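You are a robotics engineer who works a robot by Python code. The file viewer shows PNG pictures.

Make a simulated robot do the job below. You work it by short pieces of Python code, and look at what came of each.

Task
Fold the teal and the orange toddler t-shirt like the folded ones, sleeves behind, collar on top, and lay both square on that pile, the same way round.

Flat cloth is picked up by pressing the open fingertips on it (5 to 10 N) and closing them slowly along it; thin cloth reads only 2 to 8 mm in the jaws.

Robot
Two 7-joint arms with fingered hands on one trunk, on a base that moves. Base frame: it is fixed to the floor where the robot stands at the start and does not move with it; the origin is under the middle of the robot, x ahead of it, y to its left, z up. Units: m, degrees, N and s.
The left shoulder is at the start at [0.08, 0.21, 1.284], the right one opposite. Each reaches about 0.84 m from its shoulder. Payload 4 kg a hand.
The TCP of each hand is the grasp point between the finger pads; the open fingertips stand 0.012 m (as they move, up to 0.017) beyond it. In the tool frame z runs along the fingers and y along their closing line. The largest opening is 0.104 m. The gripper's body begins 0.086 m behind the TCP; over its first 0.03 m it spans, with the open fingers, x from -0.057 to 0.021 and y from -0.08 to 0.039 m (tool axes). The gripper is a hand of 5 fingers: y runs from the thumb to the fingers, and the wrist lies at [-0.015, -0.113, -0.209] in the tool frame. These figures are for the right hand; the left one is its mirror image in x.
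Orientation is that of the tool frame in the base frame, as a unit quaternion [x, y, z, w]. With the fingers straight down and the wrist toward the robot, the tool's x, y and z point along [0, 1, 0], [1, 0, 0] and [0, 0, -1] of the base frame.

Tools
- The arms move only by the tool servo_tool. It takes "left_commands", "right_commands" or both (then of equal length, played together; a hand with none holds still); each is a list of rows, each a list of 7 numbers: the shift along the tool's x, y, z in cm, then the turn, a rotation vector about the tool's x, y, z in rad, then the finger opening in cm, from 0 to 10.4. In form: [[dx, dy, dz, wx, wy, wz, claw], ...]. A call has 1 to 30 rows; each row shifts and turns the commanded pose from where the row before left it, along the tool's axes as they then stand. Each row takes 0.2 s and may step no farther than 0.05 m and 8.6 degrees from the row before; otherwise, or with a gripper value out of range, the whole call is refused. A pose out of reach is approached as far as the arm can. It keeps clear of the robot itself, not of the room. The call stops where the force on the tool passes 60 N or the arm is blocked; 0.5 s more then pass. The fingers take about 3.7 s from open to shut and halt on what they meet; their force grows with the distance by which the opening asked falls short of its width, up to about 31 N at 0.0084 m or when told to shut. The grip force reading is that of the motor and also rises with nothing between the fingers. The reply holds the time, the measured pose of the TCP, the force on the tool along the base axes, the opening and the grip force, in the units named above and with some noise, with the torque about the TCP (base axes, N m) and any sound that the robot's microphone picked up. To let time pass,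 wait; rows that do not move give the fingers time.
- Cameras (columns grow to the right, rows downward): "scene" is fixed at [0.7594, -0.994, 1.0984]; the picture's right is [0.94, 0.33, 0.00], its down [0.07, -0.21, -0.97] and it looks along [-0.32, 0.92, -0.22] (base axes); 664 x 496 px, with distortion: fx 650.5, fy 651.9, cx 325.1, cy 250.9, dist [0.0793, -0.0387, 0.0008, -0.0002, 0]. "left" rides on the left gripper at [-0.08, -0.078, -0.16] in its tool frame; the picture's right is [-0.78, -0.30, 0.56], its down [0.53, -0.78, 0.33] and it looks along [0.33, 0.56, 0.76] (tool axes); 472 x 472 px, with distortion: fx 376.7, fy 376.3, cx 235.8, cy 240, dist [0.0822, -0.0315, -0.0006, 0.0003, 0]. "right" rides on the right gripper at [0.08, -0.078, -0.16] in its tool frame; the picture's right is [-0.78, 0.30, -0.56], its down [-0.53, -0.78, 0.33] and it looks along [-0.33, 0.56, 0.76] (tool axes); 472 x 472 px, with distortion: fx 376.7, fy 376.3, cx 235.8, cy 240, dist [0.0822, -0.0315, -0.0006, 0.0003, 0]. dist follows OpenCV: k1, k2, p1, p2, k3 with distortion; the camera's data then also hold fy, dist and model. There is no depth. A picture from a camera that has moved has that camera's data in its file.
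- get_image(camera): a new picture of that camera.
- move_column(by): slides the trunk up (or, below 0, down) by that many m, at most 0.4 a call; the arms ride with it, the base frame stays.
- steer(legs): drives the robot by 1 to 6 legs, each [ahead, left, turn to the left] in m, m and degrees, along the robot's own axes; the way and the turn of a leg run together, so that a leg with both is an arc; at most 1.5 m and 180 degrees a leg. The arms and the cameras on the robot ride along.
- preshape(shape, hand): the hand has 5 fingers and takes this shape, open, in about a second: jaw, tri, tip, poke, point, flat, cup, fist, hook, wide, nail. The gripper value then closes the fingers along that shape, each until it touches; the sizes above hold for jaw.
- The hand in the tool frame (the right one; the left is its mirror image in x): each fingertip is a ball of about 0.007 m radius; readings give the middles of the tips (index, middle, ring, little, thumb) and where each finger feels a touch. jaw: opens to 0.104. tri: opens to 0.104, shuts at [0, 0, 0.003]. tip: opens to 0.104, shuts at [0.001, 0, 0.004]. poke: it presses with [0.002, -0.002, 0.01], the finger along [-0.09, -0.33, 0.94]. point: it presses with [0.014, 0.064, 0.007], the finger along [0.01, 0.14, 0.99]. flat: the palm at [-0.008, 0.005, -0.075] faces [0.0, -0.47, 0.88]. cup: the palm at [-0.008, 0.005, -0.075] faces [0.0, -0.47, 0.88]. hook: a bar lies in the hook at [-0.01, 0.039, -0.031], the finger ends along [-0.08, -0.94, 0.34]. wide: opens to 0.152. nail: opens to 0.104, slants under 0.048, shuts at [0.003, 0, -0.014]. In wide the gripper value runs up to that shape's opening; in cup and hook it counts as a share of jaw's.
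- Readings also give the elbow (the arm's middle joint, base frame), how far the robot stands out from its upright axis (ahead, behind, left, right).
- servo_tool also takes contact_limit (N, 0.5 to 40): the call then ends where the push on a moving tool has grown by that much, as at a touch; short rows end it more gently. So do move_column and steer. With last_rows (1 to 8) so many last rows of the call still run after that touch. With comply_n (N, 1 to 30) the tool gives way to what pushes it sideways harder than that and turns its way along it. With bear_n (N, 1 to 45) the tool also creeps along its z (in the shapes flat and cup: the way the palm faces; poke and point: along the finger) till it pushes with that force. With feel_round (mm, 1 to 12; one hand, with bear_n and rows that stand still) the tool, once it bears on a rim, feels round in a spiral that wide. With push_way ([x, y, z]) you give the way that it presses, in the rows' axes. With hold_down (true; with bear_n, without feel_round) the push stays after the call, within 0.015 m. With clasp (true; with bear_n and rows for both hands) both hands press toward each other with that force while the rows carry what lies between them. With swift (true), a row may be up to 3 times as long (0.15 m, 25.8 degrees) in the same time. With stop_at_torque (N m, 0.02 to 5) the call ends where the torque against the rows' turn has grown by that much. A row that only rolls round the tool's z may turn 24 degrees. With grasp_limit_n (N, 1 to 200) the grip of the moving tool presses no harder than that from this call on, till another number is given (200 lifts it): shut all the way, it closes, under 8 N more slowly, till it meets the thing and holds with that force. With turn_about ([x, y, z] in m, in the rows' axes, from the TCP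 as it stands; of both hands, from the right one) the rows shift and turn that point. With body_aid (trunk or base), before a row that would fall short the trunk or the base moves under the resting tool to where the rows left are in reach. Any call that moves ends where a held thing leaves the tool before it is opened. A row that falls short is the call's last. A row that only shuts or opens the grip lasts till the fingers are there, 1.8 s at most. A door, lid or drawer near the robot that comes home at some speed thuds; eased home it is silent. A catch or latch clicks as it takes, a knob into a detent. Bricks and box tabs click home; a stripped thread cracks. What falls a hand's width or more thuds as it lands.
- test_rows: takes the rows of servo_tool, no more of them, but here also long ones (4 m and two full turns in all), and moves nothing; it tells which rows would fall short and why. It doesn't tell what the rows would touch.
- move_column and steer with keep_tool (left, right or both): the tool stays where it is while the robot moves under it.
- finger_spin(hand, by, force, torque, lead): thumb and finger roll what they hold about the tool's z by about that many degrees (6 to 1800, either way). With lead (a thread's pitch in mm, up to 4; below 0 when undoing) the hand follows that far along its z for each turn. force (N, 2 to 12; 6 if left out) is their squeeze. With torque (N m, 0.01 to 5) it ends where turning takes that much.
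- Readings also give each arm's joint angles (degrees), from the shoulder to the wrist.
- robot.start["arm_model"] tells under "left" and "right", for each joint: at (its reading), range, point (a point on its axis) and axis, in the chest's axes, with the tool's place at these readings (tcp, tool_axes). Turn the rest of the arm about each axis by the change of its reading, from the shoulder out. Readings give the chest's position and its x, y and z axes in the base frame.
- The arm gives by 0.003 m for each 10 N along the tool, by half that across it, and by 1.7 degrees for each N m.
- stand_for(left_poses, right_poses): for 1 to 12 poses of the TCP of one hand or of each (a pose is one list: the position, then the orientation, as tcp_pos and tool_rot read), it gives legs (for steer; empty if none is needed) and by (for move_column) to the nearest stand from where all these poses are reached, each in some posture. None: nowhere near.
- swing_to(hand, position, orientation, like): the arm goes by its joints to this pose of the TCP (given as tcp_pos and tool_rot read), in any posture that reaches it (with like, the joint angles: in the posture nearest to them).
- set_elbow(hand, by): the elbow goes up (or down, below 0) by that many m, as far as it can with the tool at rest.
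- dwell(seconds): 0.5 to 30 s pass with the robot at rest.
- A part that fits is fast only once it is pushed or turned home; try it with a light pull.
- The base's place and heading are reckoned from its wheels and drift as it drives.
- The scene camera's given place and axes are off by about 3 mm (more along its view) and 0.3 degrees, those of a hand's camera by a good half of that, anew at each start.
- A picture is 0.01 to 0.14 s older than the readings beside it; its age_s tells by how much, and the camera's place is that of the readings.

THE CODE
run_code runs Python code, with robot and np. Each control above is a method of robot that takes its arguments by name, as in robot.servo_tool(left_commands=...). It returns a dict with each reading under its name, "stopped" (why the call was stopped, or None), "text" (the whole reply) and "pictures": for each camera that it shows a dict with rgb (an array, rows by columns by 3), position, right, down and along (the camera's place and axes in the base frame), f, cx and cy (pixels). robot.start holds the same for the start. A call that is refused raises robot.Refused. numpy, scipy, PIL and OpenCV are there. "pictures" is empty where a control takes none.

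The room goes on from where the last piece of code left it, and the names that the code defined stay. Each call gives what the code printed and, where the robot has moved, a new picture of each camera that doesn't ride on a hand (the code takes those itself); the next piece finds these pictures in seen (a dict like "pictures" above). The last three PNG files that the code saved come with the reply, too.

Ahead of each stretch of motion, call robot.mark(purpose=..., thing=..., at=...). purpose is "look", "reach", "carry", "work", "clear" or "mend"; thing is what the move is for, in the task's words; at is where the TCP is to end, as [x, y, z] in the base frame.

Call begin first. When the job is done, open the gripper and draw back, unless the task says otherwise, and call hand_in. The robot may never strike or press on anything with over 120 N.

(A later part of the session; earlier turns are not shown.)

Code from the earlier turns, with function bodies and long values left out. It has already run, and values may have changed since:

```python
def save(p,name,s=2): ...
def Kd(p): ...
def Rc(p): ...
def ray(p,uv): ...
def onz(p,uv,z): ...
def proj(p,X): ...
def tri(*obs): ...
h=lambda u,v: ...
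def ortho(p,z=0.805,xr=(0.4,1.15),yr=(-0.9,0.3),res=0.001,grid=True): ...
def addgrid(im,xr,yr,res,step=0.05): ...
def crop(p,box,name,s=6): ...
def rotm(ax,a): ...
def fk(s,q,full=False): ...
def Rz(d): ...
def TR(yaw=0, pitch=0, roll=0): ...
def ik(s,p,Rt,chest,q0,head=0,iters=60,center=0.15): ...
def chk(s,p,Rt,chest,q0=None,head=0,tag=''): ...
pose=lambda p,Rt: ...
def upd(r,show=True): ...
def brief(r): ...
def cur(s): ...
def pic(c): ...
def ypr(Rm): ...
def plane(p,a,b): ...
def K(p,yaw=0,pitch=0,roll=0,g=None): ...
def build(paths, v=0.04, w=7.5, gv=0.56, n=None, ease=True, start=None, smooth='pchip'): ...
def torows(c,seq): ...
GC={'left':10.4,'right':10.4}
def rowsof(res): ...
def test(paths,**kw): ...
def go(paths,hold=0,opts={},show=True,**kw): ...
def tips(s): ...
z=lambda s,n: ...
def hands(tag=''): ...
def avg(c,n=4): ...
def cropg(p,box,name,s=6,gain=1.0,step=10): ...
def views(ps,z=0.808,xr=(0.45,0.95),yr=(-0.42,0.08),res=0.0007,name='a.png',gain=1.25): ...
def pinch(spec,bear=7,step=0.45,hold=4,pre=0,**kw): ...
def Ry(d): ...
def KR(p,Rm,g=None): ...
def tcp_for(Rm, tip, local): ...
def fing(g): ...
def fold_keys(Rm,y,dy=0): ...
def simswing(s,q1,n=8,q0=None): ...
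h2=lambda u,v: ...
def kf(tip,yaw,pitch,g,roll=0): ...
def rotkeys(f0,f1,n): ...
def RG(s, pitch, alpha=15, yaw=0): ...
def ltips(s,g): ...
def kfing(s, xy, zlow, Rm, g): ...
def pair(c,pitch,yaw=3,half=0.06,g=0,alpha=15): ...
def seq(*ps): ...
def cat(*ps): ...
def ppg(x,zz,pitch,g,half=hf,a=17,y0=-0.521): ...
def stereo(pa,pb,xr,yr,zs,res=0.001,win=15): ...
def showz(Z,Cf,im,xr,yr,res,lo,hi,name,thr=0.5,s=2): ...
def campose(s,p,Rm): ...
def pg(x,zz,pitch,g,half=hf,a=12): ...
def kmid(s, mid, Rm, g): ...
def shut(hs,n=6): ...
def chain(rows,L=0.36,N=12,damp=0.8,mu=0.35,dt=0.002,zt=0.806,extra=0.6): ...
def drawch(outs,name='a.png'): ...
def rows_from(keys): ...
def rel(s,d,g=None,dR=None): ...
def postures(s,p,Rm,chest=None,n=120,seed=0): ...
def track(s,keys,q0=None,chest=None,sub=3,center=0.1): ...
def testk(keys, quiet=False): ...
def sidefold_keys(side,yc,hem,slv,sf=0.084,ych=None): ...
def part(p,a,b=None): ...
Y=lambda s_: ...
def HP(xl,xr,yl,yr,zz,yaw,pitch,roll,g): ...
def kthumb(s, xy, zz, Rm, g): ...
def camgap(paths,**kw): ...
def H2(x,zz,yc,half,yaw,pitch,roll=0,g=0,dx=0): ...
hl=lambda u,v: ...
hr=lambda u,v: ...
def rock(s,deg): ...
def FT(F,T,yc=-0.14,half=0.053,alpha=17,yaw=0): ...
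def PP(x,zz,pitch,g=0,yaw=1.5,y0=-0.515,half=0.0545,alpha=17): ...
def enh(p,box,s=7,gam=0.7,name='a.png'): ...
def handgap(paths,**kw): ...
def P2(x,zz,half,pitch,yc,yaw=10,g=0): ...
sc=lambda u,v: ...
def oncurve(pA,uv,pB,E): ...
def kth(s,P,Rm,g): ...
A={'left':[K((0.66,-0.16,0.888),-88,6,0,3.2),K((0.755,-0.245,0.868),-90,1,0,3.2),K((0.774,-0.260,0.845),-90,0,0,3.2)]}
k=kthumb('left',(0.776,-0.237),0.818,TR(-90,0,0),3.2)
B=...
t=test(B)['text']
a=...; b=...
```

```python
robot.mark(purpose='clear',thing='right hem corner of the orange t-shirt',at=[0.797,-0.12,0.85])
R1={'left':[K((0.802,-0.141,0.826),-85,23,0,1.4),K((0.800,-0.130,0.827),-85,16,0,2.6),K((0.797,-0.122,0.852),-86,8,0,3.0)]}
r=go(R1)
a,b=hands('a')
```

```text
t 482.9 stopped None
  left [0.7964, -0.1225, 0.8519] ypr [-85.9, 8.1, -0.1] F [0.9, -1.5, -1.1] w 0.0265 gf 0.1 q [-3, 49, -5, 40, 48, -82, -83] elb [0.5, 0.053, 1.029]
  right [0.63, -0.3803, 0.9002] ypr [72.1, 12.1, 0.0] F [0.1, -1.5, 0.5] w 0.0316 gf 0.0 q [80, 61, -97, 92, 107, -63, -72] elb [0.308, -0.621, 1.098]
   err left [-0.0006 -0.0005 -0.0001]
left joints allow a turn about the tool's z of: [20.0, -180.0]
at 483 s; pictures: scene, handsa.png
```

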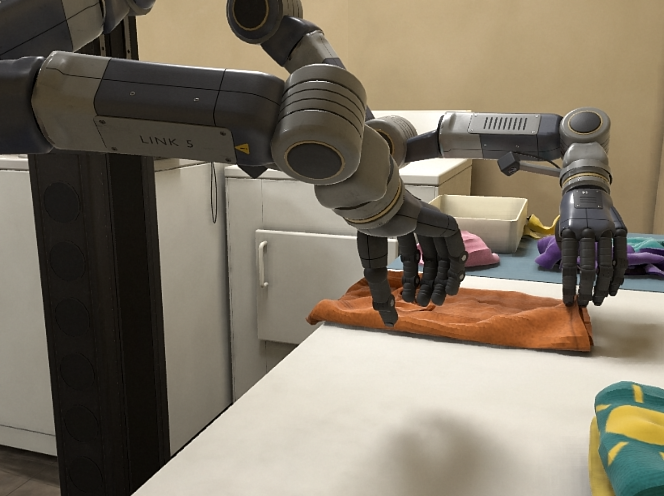

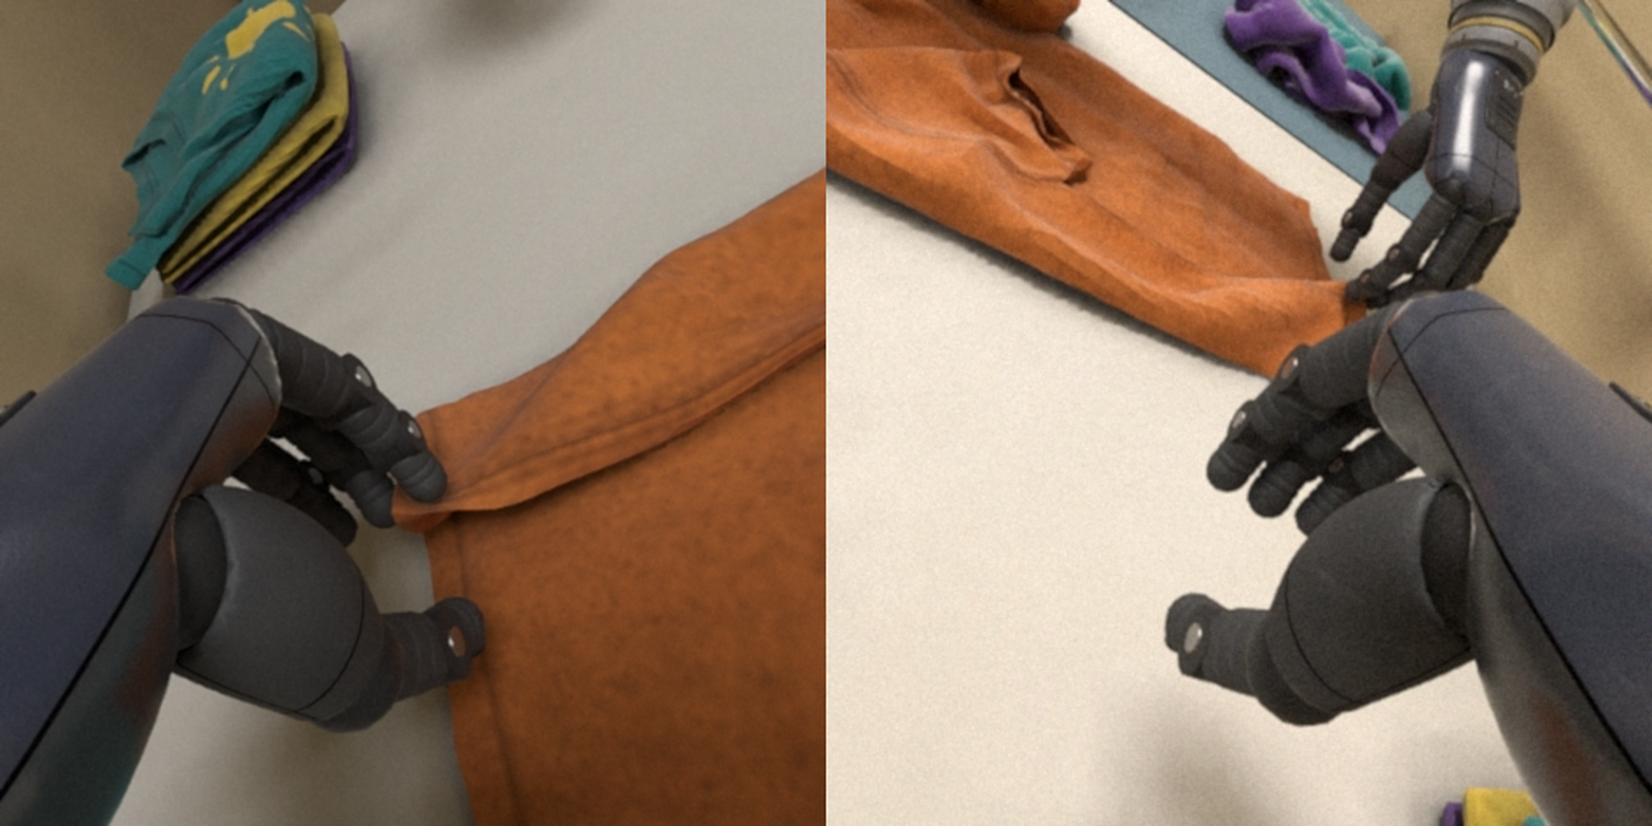

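```python
a,b=avg('left',4),avg('right',4); ps=avg('scene',4)
enh(a,(180,210,320,350),s=7,gam=0.55,name='a.png'); enh(b,(240,110,360,220),s=8,gam=0.6,name='b.png'); enh(ps,(540,260,640,370),s=8,gam=0.6,name='c.png')
print(tips('left')); print([l for l in r['text'].split('\n') if 'touch' in l])
```

```text
[[ 0.7915 -0.1457  0.8513]
 [ 0.8089 -0.1437  0.8508]
 [ 0.8262 -0.1427  0.855 ]
 [ 0.8408 -0.141   0.8671]
 [ 0.7951 -0.1004  0.8455]]
[]
at 483 s; pictures: a.png, b.png, c.png
```

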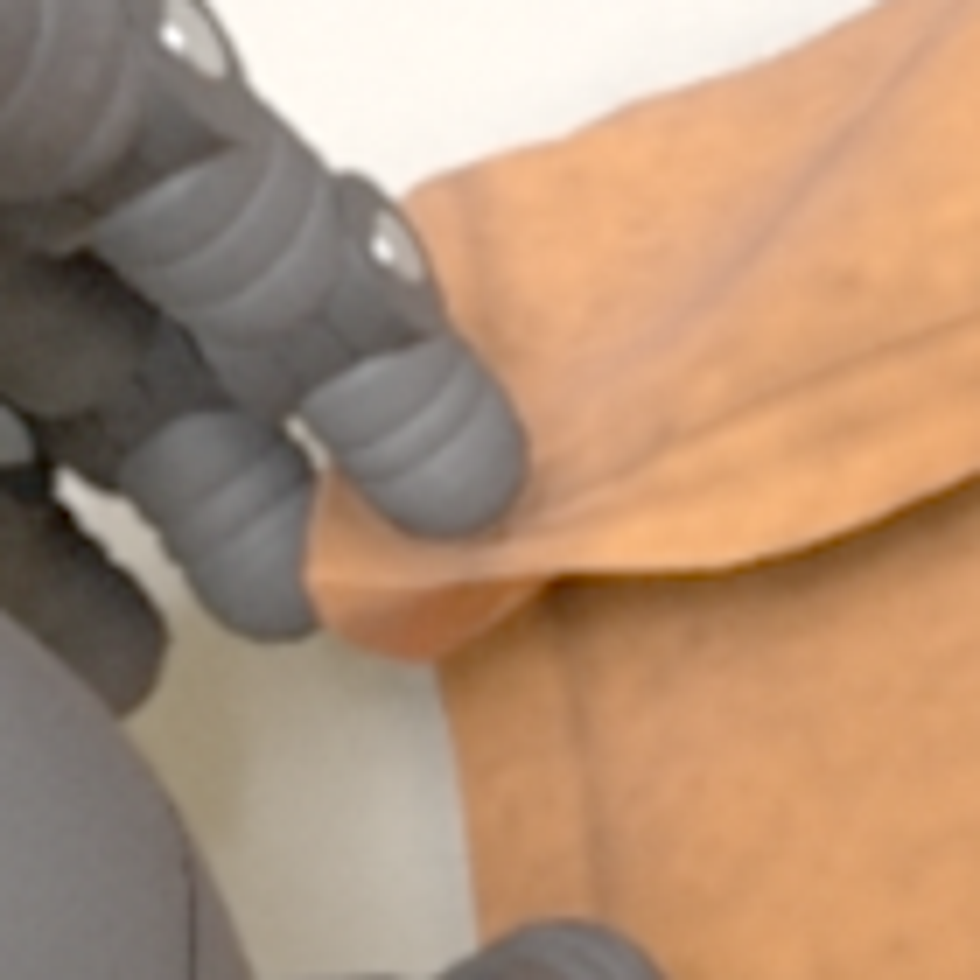

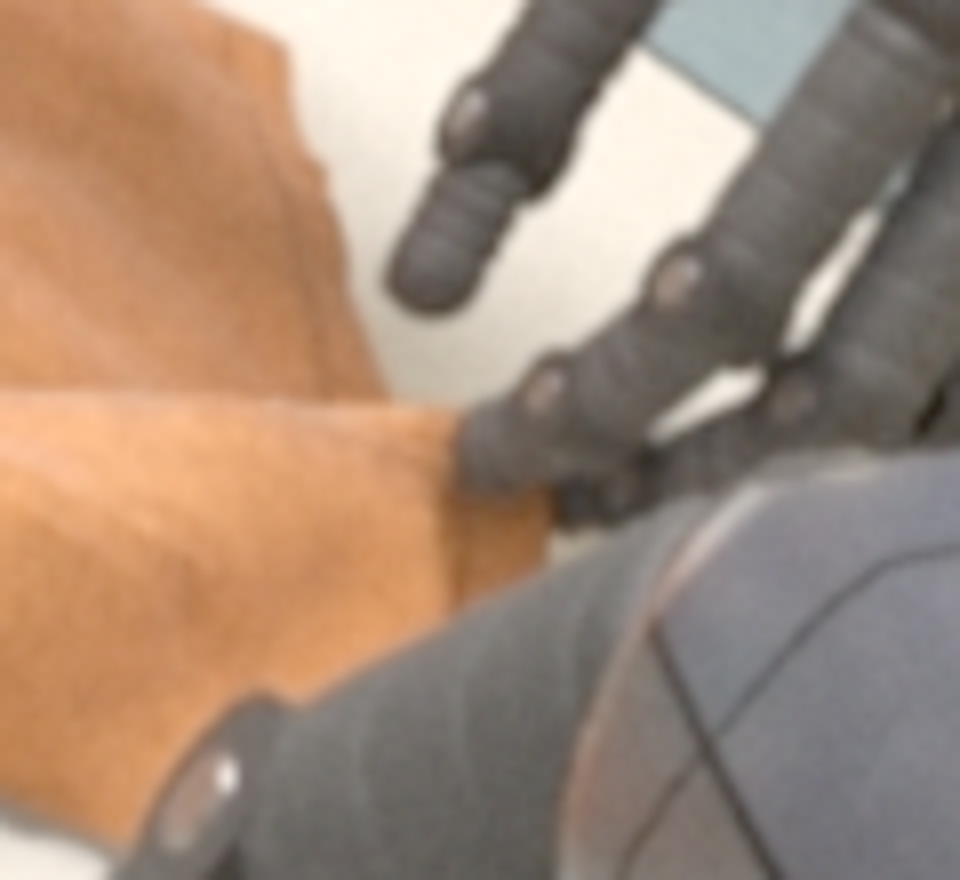

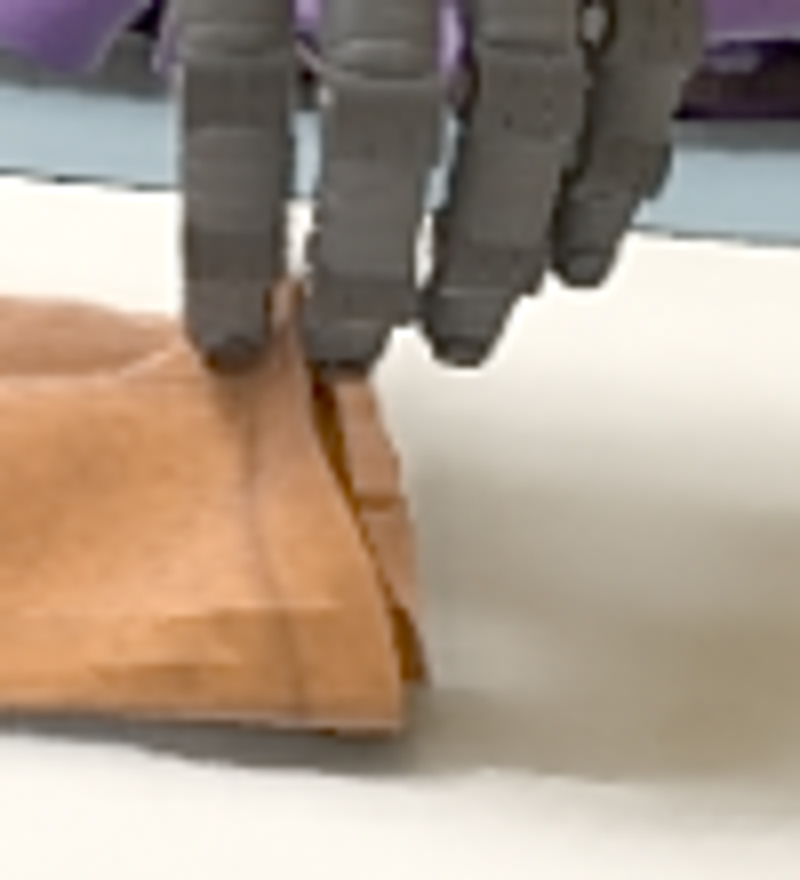

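```python
robot.mark(purpose='mend',thing='hem corner of the orange t-shirt caught between two fingers',at=[0.796,-0.122,0.852])
r=upd(robot.preshape(shape='tip',hand='left')); GC['left']=10.4
print(tips('left'))
a,b=hands('a')
ps=avg('scene',3); enh(ps,(500,240,660,380),s=6,gam=0.7,name='c.png')
```

```text
t 483.9 stopped None
  left [0.7967, -0.1226, 0.8518] ypr [-85.9, 8.1, -0.1] F [1.0, -1.7, -1.2] w 0.0914 gf 0.1 q [-3, 49, -5, 40, 48, -82, -84] elb [0.5, 0.053, 1.029]
  right [0.6302, -0.3802, 0.9001] ypr [72.0, 12.0, 0.1] F [0.1, -1.4, 0.5] w 0.0316 gf 0.0 q [80, 61, -97, 92, 107, -63, -72] elb [0.308, -0.621, 1.098]
[[ 0.8001 -0.1806  0.8577]
 [ 0.8048 -0.1129  0.8948]
 [ 0.8202 -0.1071  0.9018]
 [ 0.8319 -0.1046  0.9067]
 [ 0.7927 -0.0655  0.8421]]
at 488 s; pictures: scene, handsa.png, c.png
```

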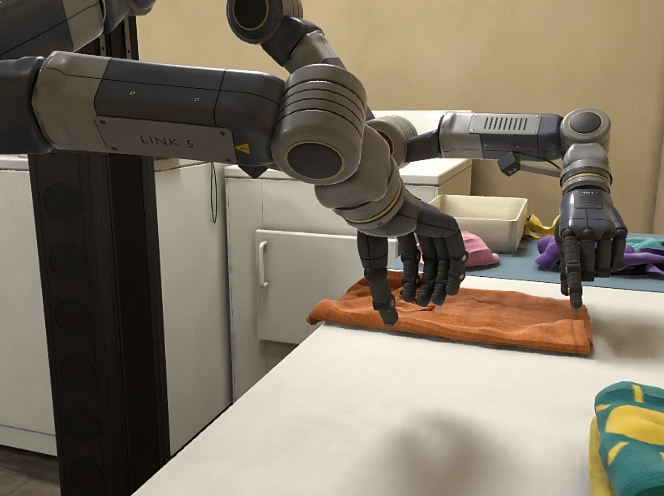

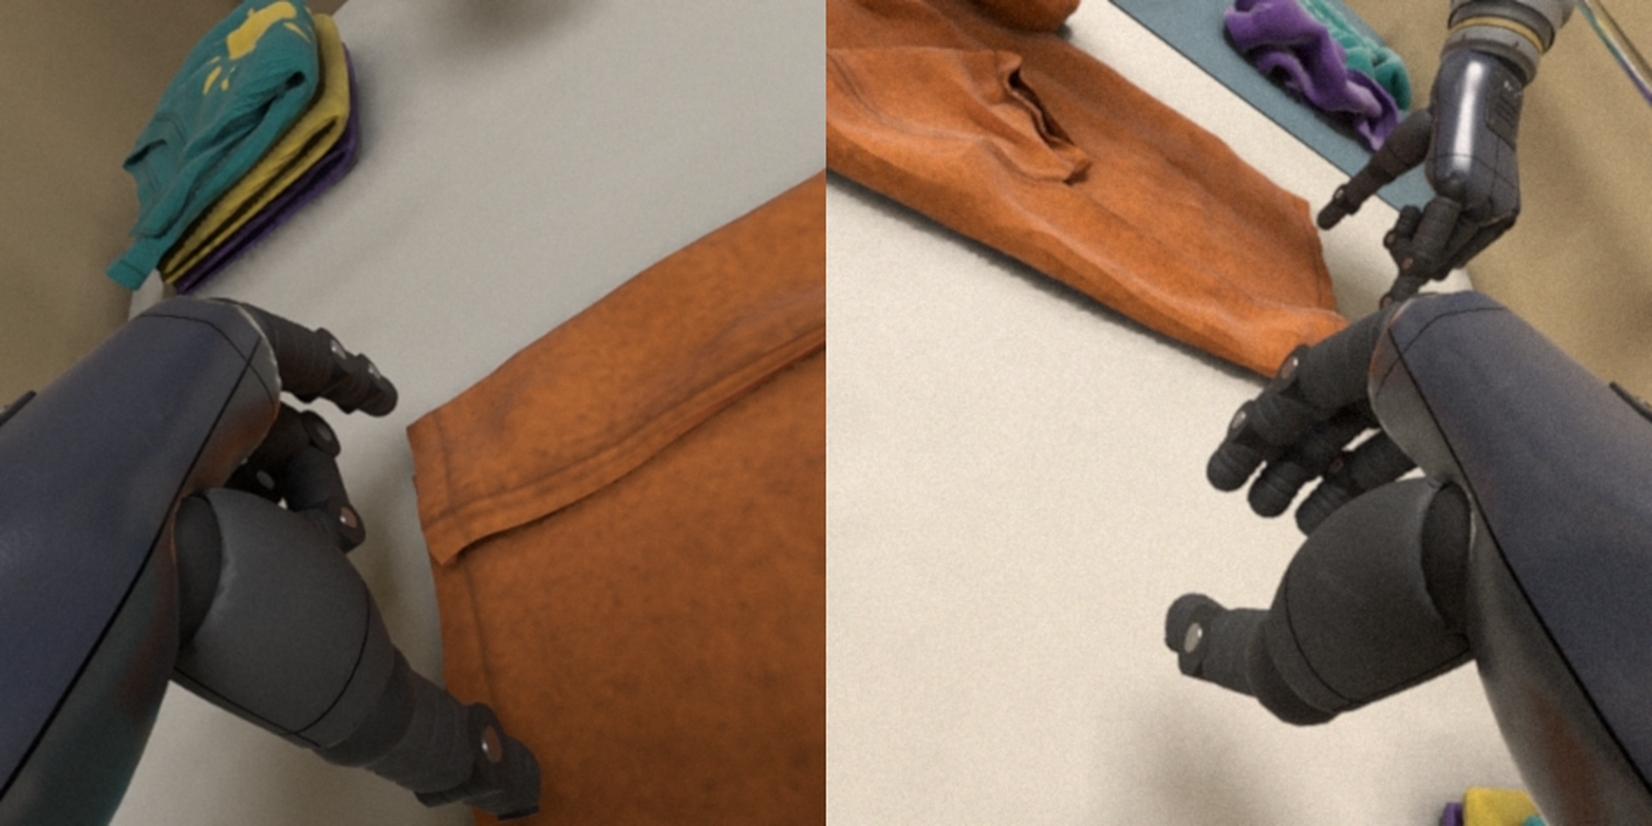

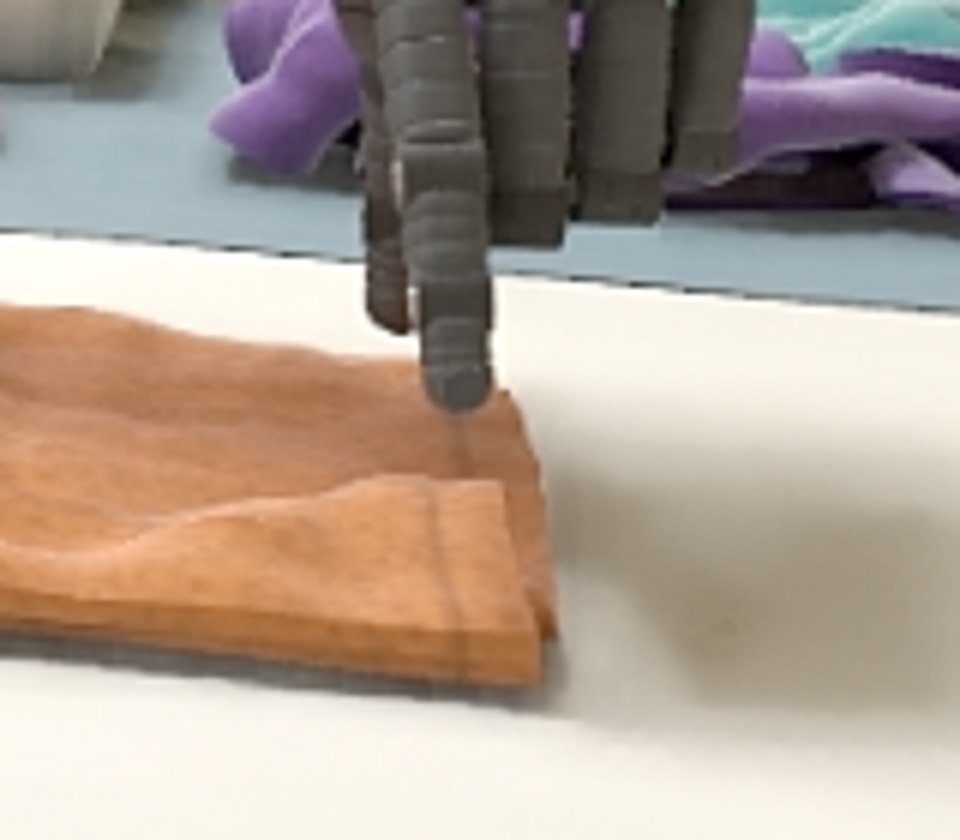

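```python
A={'left':[K((0.74,-0.05,0.885),-88,4,0,8.2),K((0.64,0.03,0.895),-88,2,0,6.0),K((0.575,0.06,0.885),-88,0,0,4.6)],
   'right':[K((0.68,-0.28,0.905),78,8,0,3.2),K((0.76,-0.12,0.895),82,3,0,3.2),K((0.792,0.015,0.858),82,0,0,3.2)]}
B={'left':[K((0.57,0.06,0.82),-88,0,0,4.6),K((0.565,0.03,0.885),-88,-5,0,0),K((0.565,-0.035,0.912),-88,-14,0,0),K((0.565,-0.125,0.845),-88,-34,0,0)],
   'right':[K((0.796,0.024,0.813),82,0,0,3.2),K((0.798,-0.005,0.845),84,4,0,0),K((0.80,-0.035,0.86),85,12,0,0),K((0.80,-0.085,0.83),85,27,0,0)]}
P=cat(A,B); testk(P); handgap(P)
for s in P: track(s,P[s])
```

```text
right hand would fall short: row 4, 5 (row 4: joint 4 at its end (1 is at the shoulder); short by 0.031 m and 0.0 degrees; another posture of the arm reaches the last pose; with body_aid the robot looks for a place from which the rows are in reach)
hand gap [0.214 0.2   0.181 0.161 0.143 0.122 0.106 0.092 0.087 0.089 0.1   0.114
 0.105 0.104 0.108 0.109 0.11  0.11  0.11  0.11  0.11  0.11  0.108 0.104
 0.093 0.087 0.078 0.072 0.069]
   [ 0.74  -0.05   0.885] [-88.0, 4.0, -0.0] [ 12.  41. -18.  64.  53. -95. -77.] err 0.000 marg 20 elb [0.46 0.11 1.  ]
   [0.64  0.03  0.895] [-88.0, 2.0, 0.0] [  42.   29.  -39.   89.   60. -105.  -74.] err 0.000 marg 10 elb [0.38 0.16 0.97]
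   [0.575 0.06  0.885] [-88.0, -0.0, 0.0] [  69.   26.  -62.  101.   63. -106.  -75.] err 0.000 marg 9 elb [0.31 0.18 0.97]
   [0.57 0.06 0.82] [-88.0, -0.0, 0.0] [ 80.  23. -76.  94.  59. -97. -84.] err 0.000 marg 18 elb [0.29 0.18 0.96]
   [0.565 0.03  0.885] [-88.0, -5.0, 0.0] [ 74.  40. -86. 107.  70. -90. -60.] err 0.000 marg 25 elb [0.32 0.25 1.01]
   [ 0.565 -0.035  0.912] [-88.0, -14.0, -0.0] [ 53.  55. -89. 110.  70. -83. -34.] err 0.000 marg 32 elb [0.42 0.27 1.07]
   [ 0.565 -0.125  0.845] [-88.0, -34.0, 0.0] [ 15.  60. -95.  90.  60. -83. -11.] err 0.000 marg 32 elb [0.53 0.15 1.09]
   [ 0.68  -0.28   0.905] [78.0, 8.0, 0.0] [ 57.  58. -87.  86.  95. -63. -58.] err 0.000 marg 50 elb [ 0.41 -0.58  1.08]
   [ 0.76  -0.12   0.895] [82.0, 3.0, 0.0] [ 16.  63. -74.  58.  89. -60. -52.] err 0.000 marg 55 elb [ 0.54 -0.45  1.1 ]
   [0.792 0.015 0.858] [82.0, -0.0, 0.0] [-22.  70. -60.  12.  90. -55. -64.] err 0.000 marg 10 elb [ 0.55 -0.27  1.13]
   [0.796 0.024 0.813] [82.0, -0.0, 0.0] [-34.  74. -47.   3.  93. -52. -83.] err 0.168 marg 1 elb [ 0.53 -0.21  1.14]
   [ 0.798 -0.005  0.845] [84.0, 4.0, -0.0] [-19.  66. -47.  12.  85. -57. -73.] err 0.000 marg 10 elb [ 0.55 -0.28  1.11]
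   [ 0.8   -0.035  0.86 ] [85.0, 12.0, 0.0] [ -9.  60. -42.  25.  85. -60. -77.] err 0.000 marg 23 elb [ 0.54 -0.33  1.08]
   [ 0.8   -0.085  0.83 ] [85.0, 27.0, 0.0] [  -4.   53.  -28.   19.   93.  -66. -101.] err 0.000 marg 17 elb [ 0.52 -0.35  1.05]
at 490 s; pictures: scene
```

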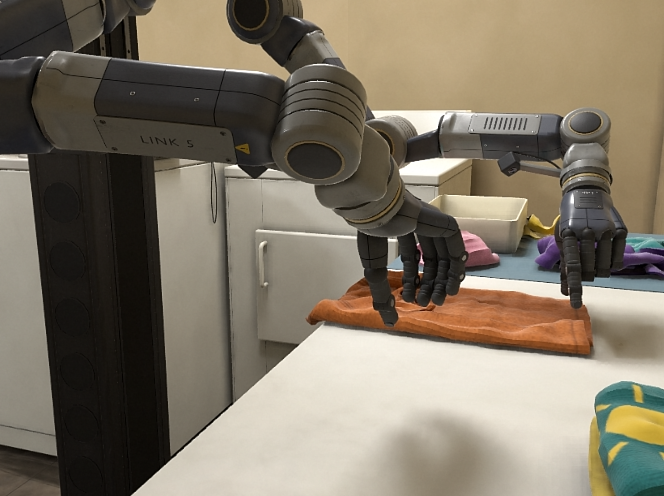

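```python
for yw in(74,68,62):
  for x in(0.795,0.785):
    kk=kthumb('right',(x,-0.002),0.811,TR(yw,0,0),3.0)
    print(yw,x,kk[0].round(3),testk({'right':[K((0.68,-0.28,0.905),70,8,0,3.2),K((0.76,-0.12,0.895),yw,3,0,3.2),kk]},quiet=True)[:130])
views([a,b],z=0.806,xr=(0.45,0.87),yr=(-0.25,0.15),res=0.0006,name='a.png',gain=1.3)
```

```text
74 0.795 [0.801 0.019 0.811] right hand would fall short: row 3 (row 3: the arm would meet the other arm; short by 0.043 m and 1.0 degrees; the last pose is in
74 0.785 [0.791 0.019 0.811] right hand would fall short: row 3 (row 3: the arm would meet the other arm; short by 0.039 m and 1.0 degrees; the last pose is in
68 0.795 [0.803 0.018 0.811] right hand would fall short: row 3 (row 3: the arm would meet the other arm; short by 0.041 m and 1.0 degrees; the last pose is in
68 0.785 [0.793 0.018 0.811] right hand would fall short: row 3 (row 3: the arm would meet the other arm; short by 0.036 m and 1.0 degrees; the last pose is in
62 0.795 [0.805 0.017 0.811] right hand would fall short: row 3 (row 3: the arm would meet the other arm; short by 0.038 m and 1.0 degrees; the last pose is in
62 0.785 [0.795 0.017 0.811] right hand would fall short: row 3 (row 3: the arm would meet the other arm; short by 0.032 m and 1.0 degrees; the last pose is in
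at 494 s; pictures: scene, a.png
```

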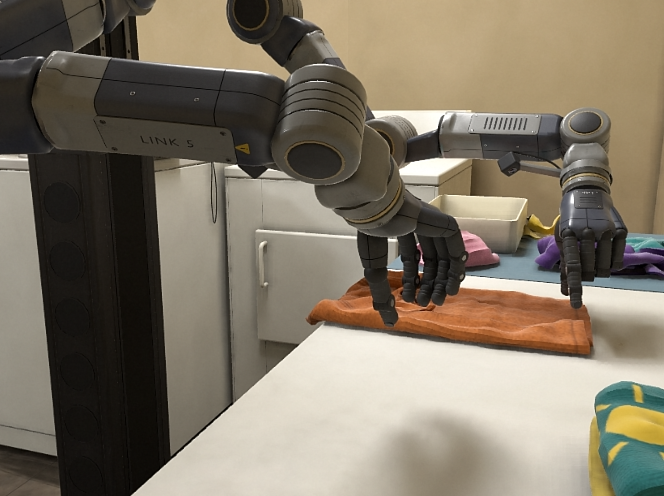

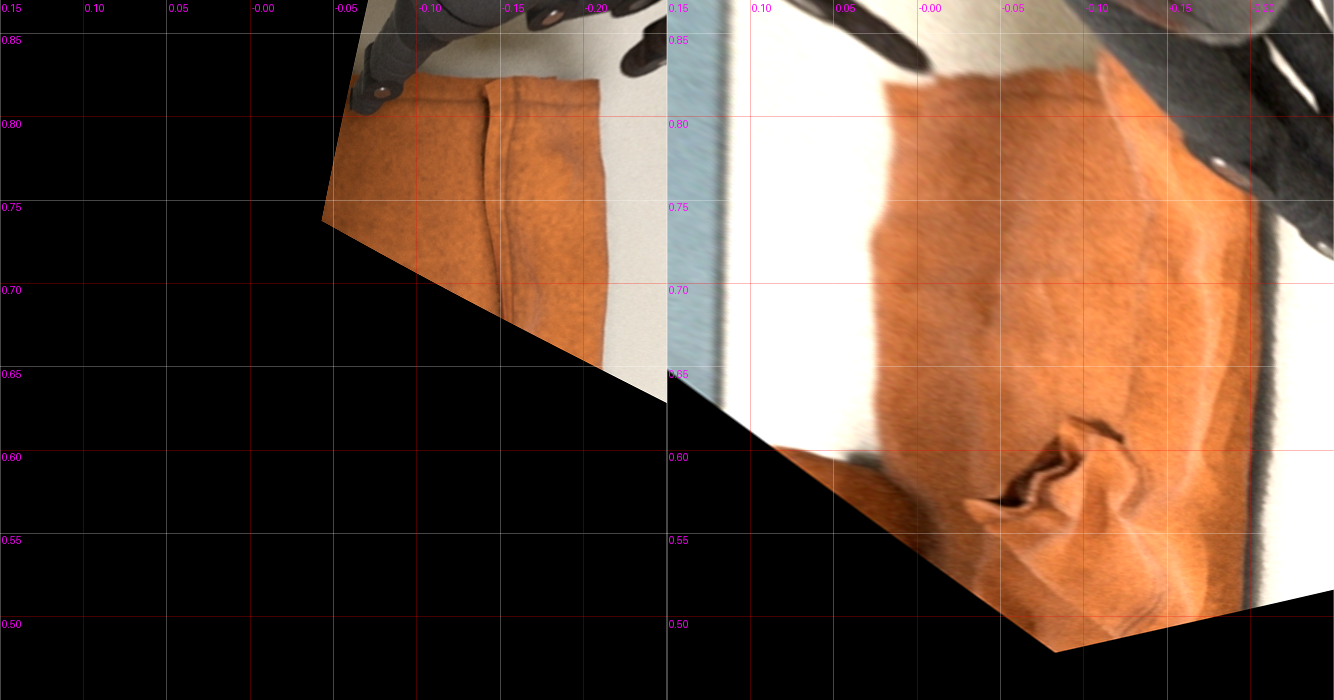

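```python
for yw in(76,70,64):
  for x in(0.792,0.782):
    kk=kthumb('right',(x,-0.002),0.811,TR(yw,0,0),3.0)
    print(yw,x,kk[0].round(3),testk({'left':A['left']+[A['left'][-1]],'right':[K((0.68,-0.28,0.905),70,8,0,3.2),K((0.76,-0.12,0.895),yw,3,0,3.2),K((0.79,0.01,0.86),yw,0,0,3.2),kk]},quiet=True)[:130])
```

```text
76 0.792 [0.797 0.019 0.811] right hand would fall short: row 4 (row 4: joint 4 at its end (1 is at the shoulder); short by 0.009 m and 0.0 degrees; the last p
76 0.782 [0.787 0.019 0.811] every row is in reach
70 0.792 [0.8   0.019 0.811] every row is in reach
70 0.782 [0.79  0.019 0.811] every row is in reach
64 0.792 [0.802 0.018 0.811] every row is in reach
64 0.782 [0.792 0.018 0.811] every row is in reach
at 499 s; pictures: scene
```

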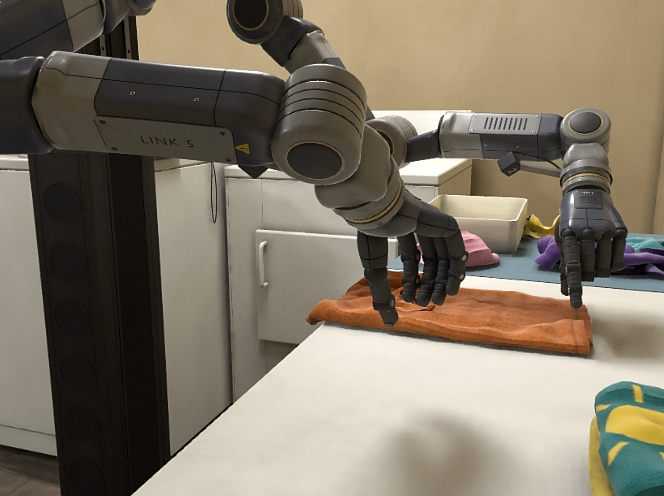

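```python
robot.mark(purpose='reach',thing='left sleeve and left hem corner of the orange t-shirt',at=[0.79,0.019,0.815])
r=upd(robot.preshape(shape='jaw',hand='left'),False); GC['left']=10.4
A={'left':[K((0.74,-0.05,0.885),-88,4,0,8.4),K((0.64,0.03,0.895),-88,2,0,6.4),K((0.575,0.06,0.888),-88,0,0,5.0)],
   'right':[K((0.68,-0.28,0.905),72,8,0,3.2),K((0.755,-0.12,0.895),72,3,0,3.2),K((0.787,0.012,0.856),72,0,0,3.2)]}
t=test(A)['text']
if 'every row' in t:
    r=go(A)
    a,b=hands('a')
    views([a,b],z=0.808,xr=(0.45,0.87),yr=(-0.22,0.15),res=0.0005,name='a.png',gain=1.3)
    ps=avg('scene',3); enh(ps,(290,220,520,350),s=6,name='b.png')
```

```text
14 rows: every row is in reach
left fingertips at the last pose, as now bent (base frame): [[0.572, 0.004, 0.886], [0.589, 0.004, 0.885], [0.605, 0.003, 0.889], [0.621, 0.008, 0.907], [0.575, 0.121, 0.887]]
right fingertips at the last pose, as now bent (base frame): [[0.789, 0.036, 0.852], [0.805, 0.031, 0.852], [0.822, 0.026, 0.856], [0.836, 0.022, 0.868], [0.78, -0.011, 0.853]]
t 504.9 stopped None
  left [0.5766, 0.0628, 0.8888] ypr [-88.2, 0.2, -0.1] F [-0.2, -0.4, -1.0] w 0.0496 gf 0.1 q [52, 18, -37, 101, 54, -115, -80] elb [0.327, 0.133, 0.951]
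  right [0.7878, 0.0121, 0.8561] ypr [71.9, -0.1, -0.0] F [0.2, -0.1, 0.2] w 0.0316 gf 0.1 q [-13, 70, -84, 29, 99, -45, -42] elb [0.563, -0.314, 1.136]
   err left [0.0016 0.0028 0.0008]
   err right [0.0008 0.0001 0.0001]
left joints allow a turn about the tool's z of: [150.0, -200.0]
right joints allow a turn about the tool's z of: [10.0, -10.0]
at 505 s; pictures: scene, handsa.png, a.png, b.png
```

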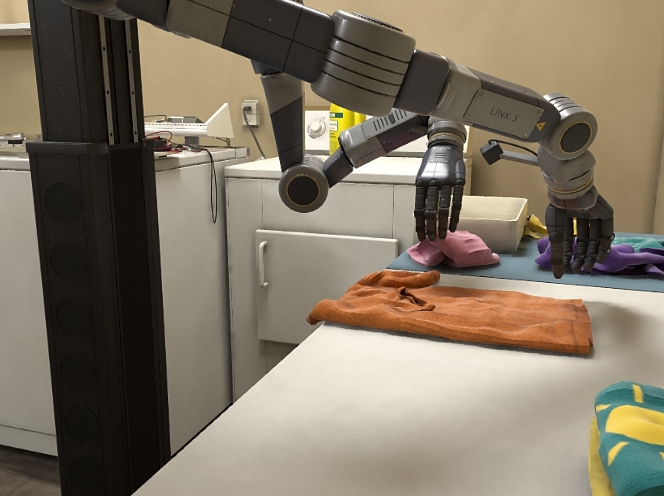

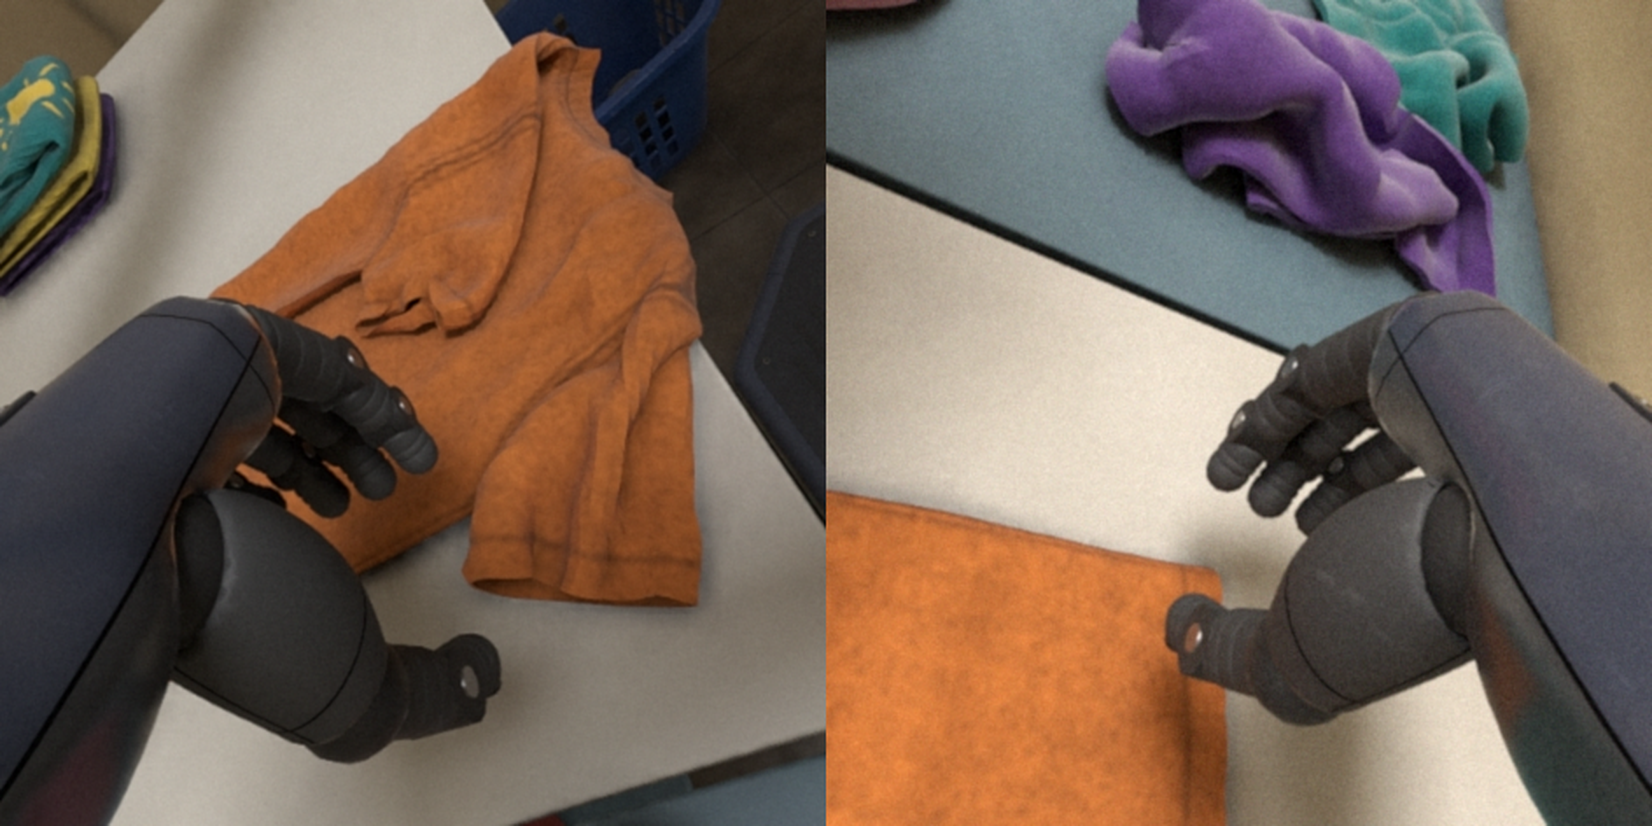

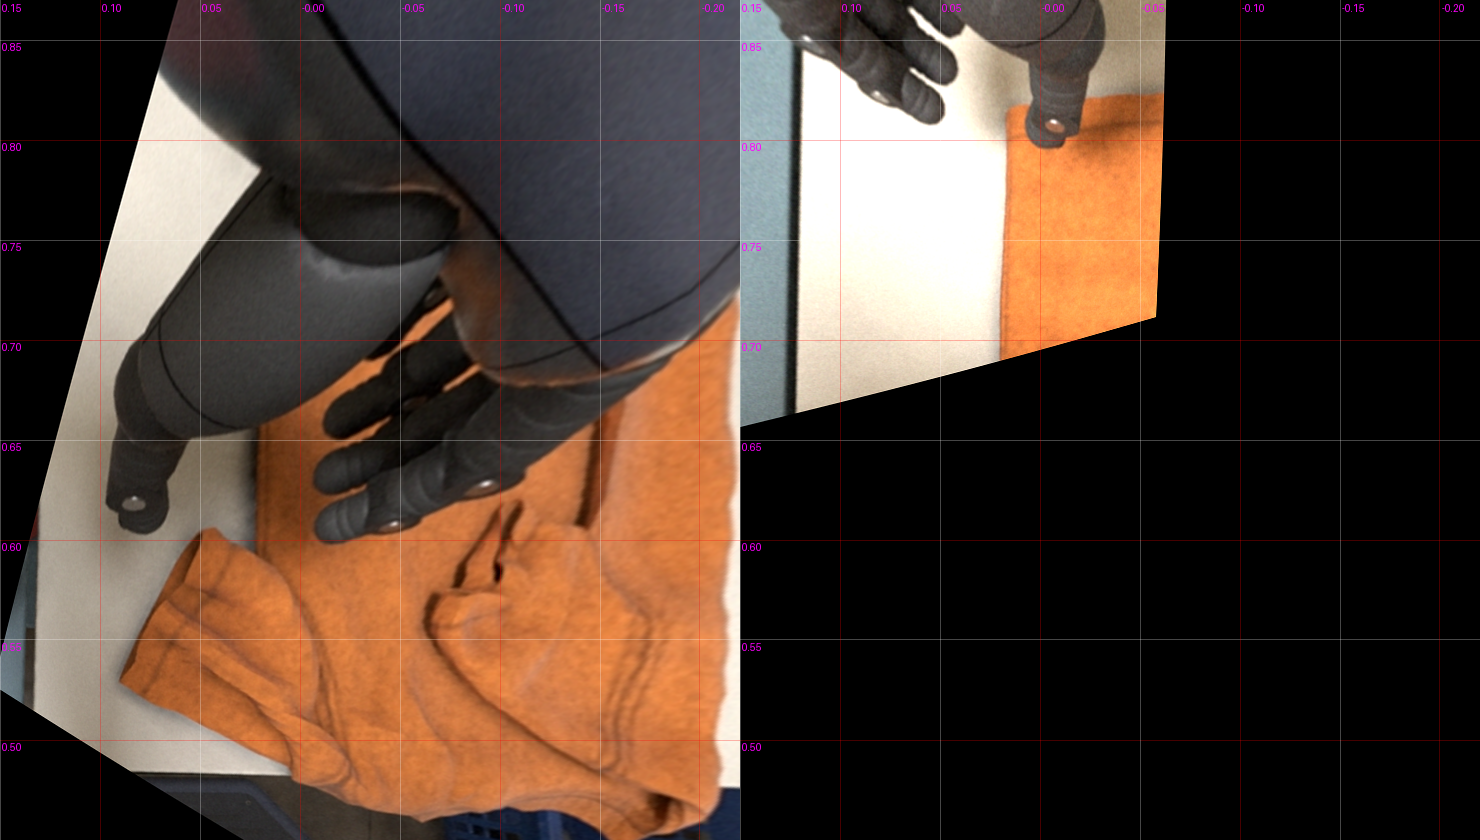

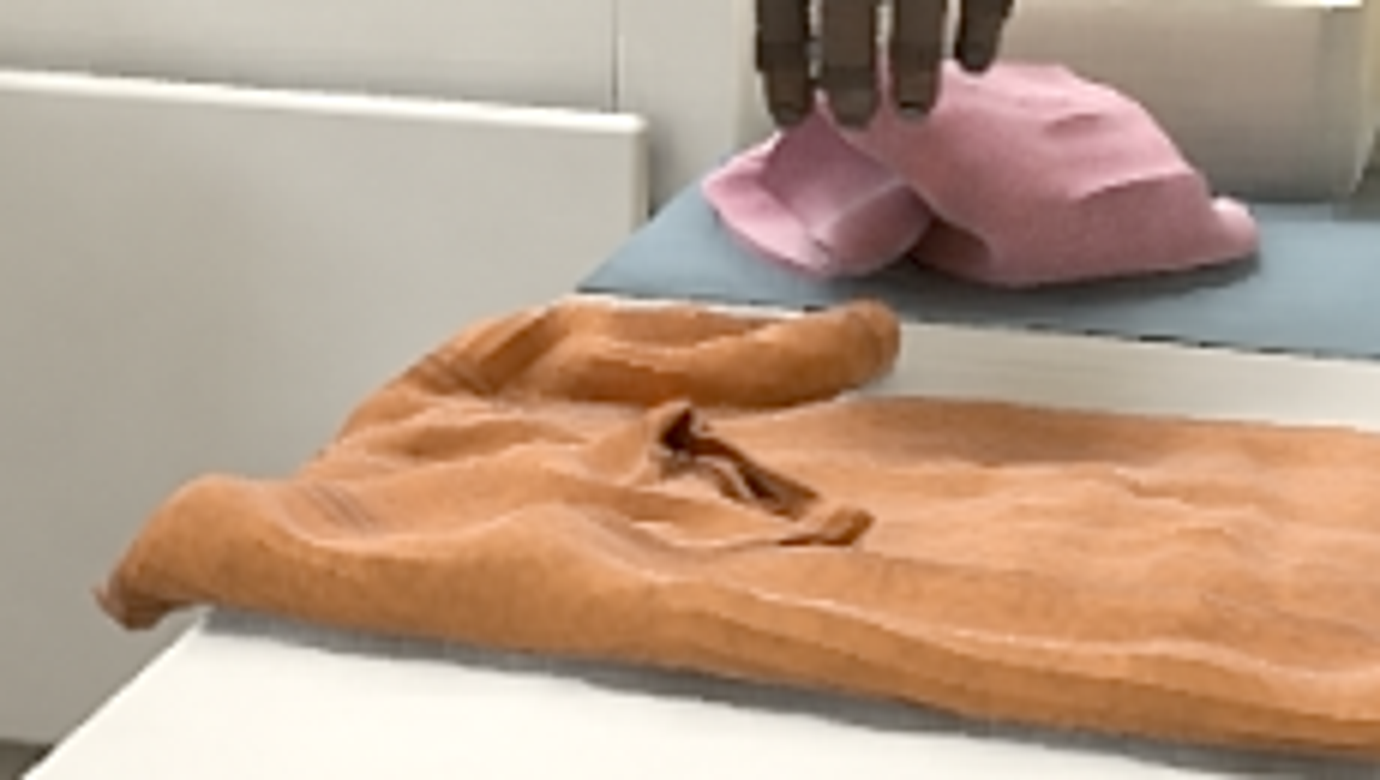

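```python
a=avg('left',4)
sc=lambda u,v:(290+(u+0.5)/6-0.5,220+(v+0.5)/6-0.5)
for uv in[(897,335),(880,305),(890,365)]: print(tri((a,hl(464,572)),(ps,sc(*uv))))
print('armpit',tri((a,hl(473,512)),(ps,sc(850,395))))
enh(a,(230,180,430,380),s=5,gam=0.6,name='a.png')
print(a['position'])
```

```text
(array([0.59746286, 0.04882861, 0.82050445]), [0.0019, 0.0019])
(array([0.5929317 , 0.0517454 , 0.82817036]), [0.0029, 0.0029])
(array([0.59839534, 0.04583989, 0.81351233]), [0.0041, 0.0041])
armpit (array([0.58961076, 0.0230705 , 0.80949544]), [0.0019, 0.0019])
[0.4943 0.1388 1.0486]
at 505 s; pictures: a.png
```

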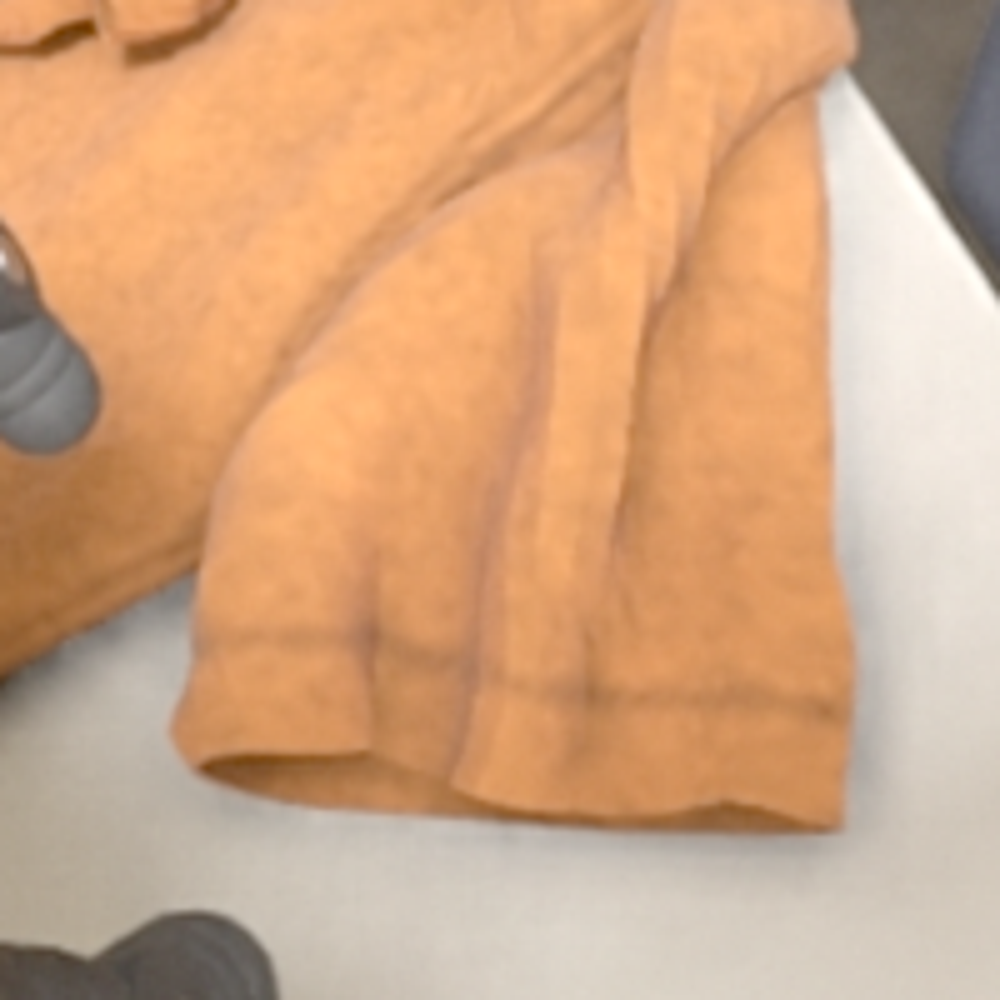

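```python
for zz in(0.806,0.82): print(zz,[onz(a,(230+u/5,180+v/5),zz).round(3)[:2] for u,v in[(200,770),(370,750),(370,808),(460,790),(600,825),(840,828)]])
Rl=TR(-97,18,0); Rr=TR(72,0,0)
kl=kth('left',(0.573,0.086,0.8125),Rl,3.2); kr=kthumb('right',(0.783,-0.005),0.818,Rr,3.2)
print(kl[0],kr[0])
D={'left':[KR(kl[0]+[0,0.002,0.03],TR(-95,13,0),3.6),kl],'right':[KR(kr[0]+[0,0,0.018],Rr,3.2),kr]}
F={'left':[KR((0.570,0.052,0.814),Rl,0),K((0.568,0.042,0.858),-94,8,0,0),K((0.566,0.005,0.893),-90,-4,0,0),K((0.565,-0.036,0.903),-88,-14,0,0),K((0.565,-0.085,0.885),-86,-26,0,0),K((0.565,-0.115,0.848),-84,-34,0,0)],
   'right':[KR((0.786,0.003,0.812),Rr,0),K((0.787,0.0,0.836),74,3,0,0),K((0.788,-0.018,0.853),78,8,0,0),K((0.788,-0.037,0.858),82,14,0,0),K((0.788,-0.062,0.85),87,22,0,0),K((0.788,-0.074,0.832),90,29,0,0)]}
testk(cat(D,F)); handgap(cat(D,F))
track('left',cat(D,F)['left'])
```

```text
0.806 [array([0.604, 0.05 ]), array([0.579, 0.058]), array([0.582, 0.065]), array([0.57 , 0.068]), array([0.555, 0.079]), array([0.53, 0.09])]
0.82 [array([0.598, 0.055]), array([0.574, 0.063]), array([0.577, 0.069]), array([0.566, 0.072]), array([0.552, 0.083]), array([0.528, 0.093])]
[0.57044717 0.06520889 0.82246056] [0.79010739 0.0168743  0.818     ]
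every row is in reach
hand gap [0.086 0.092 0.099 0.109 0.109 0.109 0.109 0.109 0.109 0.109 0.098 0.09
 0.083 0.079 0.077 0.074 0.071 0.07 ]
   [0.57  0.067 0.852] [-95.0, 13.0, 0.0] [  70.   24.  -59.   87.   72. -108.  -92.] err 0.000 marg 7 elb [0.31 0.18 0.96]
   [0.57  0.065 0.822] [-97.0, 18.0, 0.0] [ 76.  32. -75.  78.  85. -98. -99.] err 0.000 marg 17 elb [0.31 0.22 0.98]
   [0.57  0.052 0.814] [-97.0, 18.0, 0.0] [ 77.  36. -85.  78.  90. -91. -99.] err 0.000 marg 24 elb [0.31 0.24 1.  ]
   [0.568 0.042 0.858] [-94.0, 8.0, 0.0] [ 79.  44. -92.  94.  88. -83. -81.] err 0.000 marg 28 elb [0.31 0.27 1.03]
   [0.566 0.005 0.893] [-90.0, -4.0, 0.0] [ 69.  53. -94. 107.  80. -77. -54.] err 0.000 marg 38 elb [0.36 0.3  1.06]
   [ 0.565 -0.036  0.903] [-88.0, -14.0, -0.0] [ 52.  60. -95. 110.  72. -76. -32.] err 0.000 marg 37 elb [0.43 0.28 1.09]
   [ 0.565 -0.085  0.885] [-86.0, -26.0, 0.0] [ 30.  65. -96. 103.  67. -79. -12.] err 0.000 marg 36 elb [0.51 0.22 1.12]
   [ 0.565 -0.115  0.848] [-84.0, -34.0, 0.0] [ 16.  64. -99.  92.  64. -80.  -5.] err 0.000 marg 35 elb [0.54 0.16 1.11]
at 505 s; pictures: scene
```

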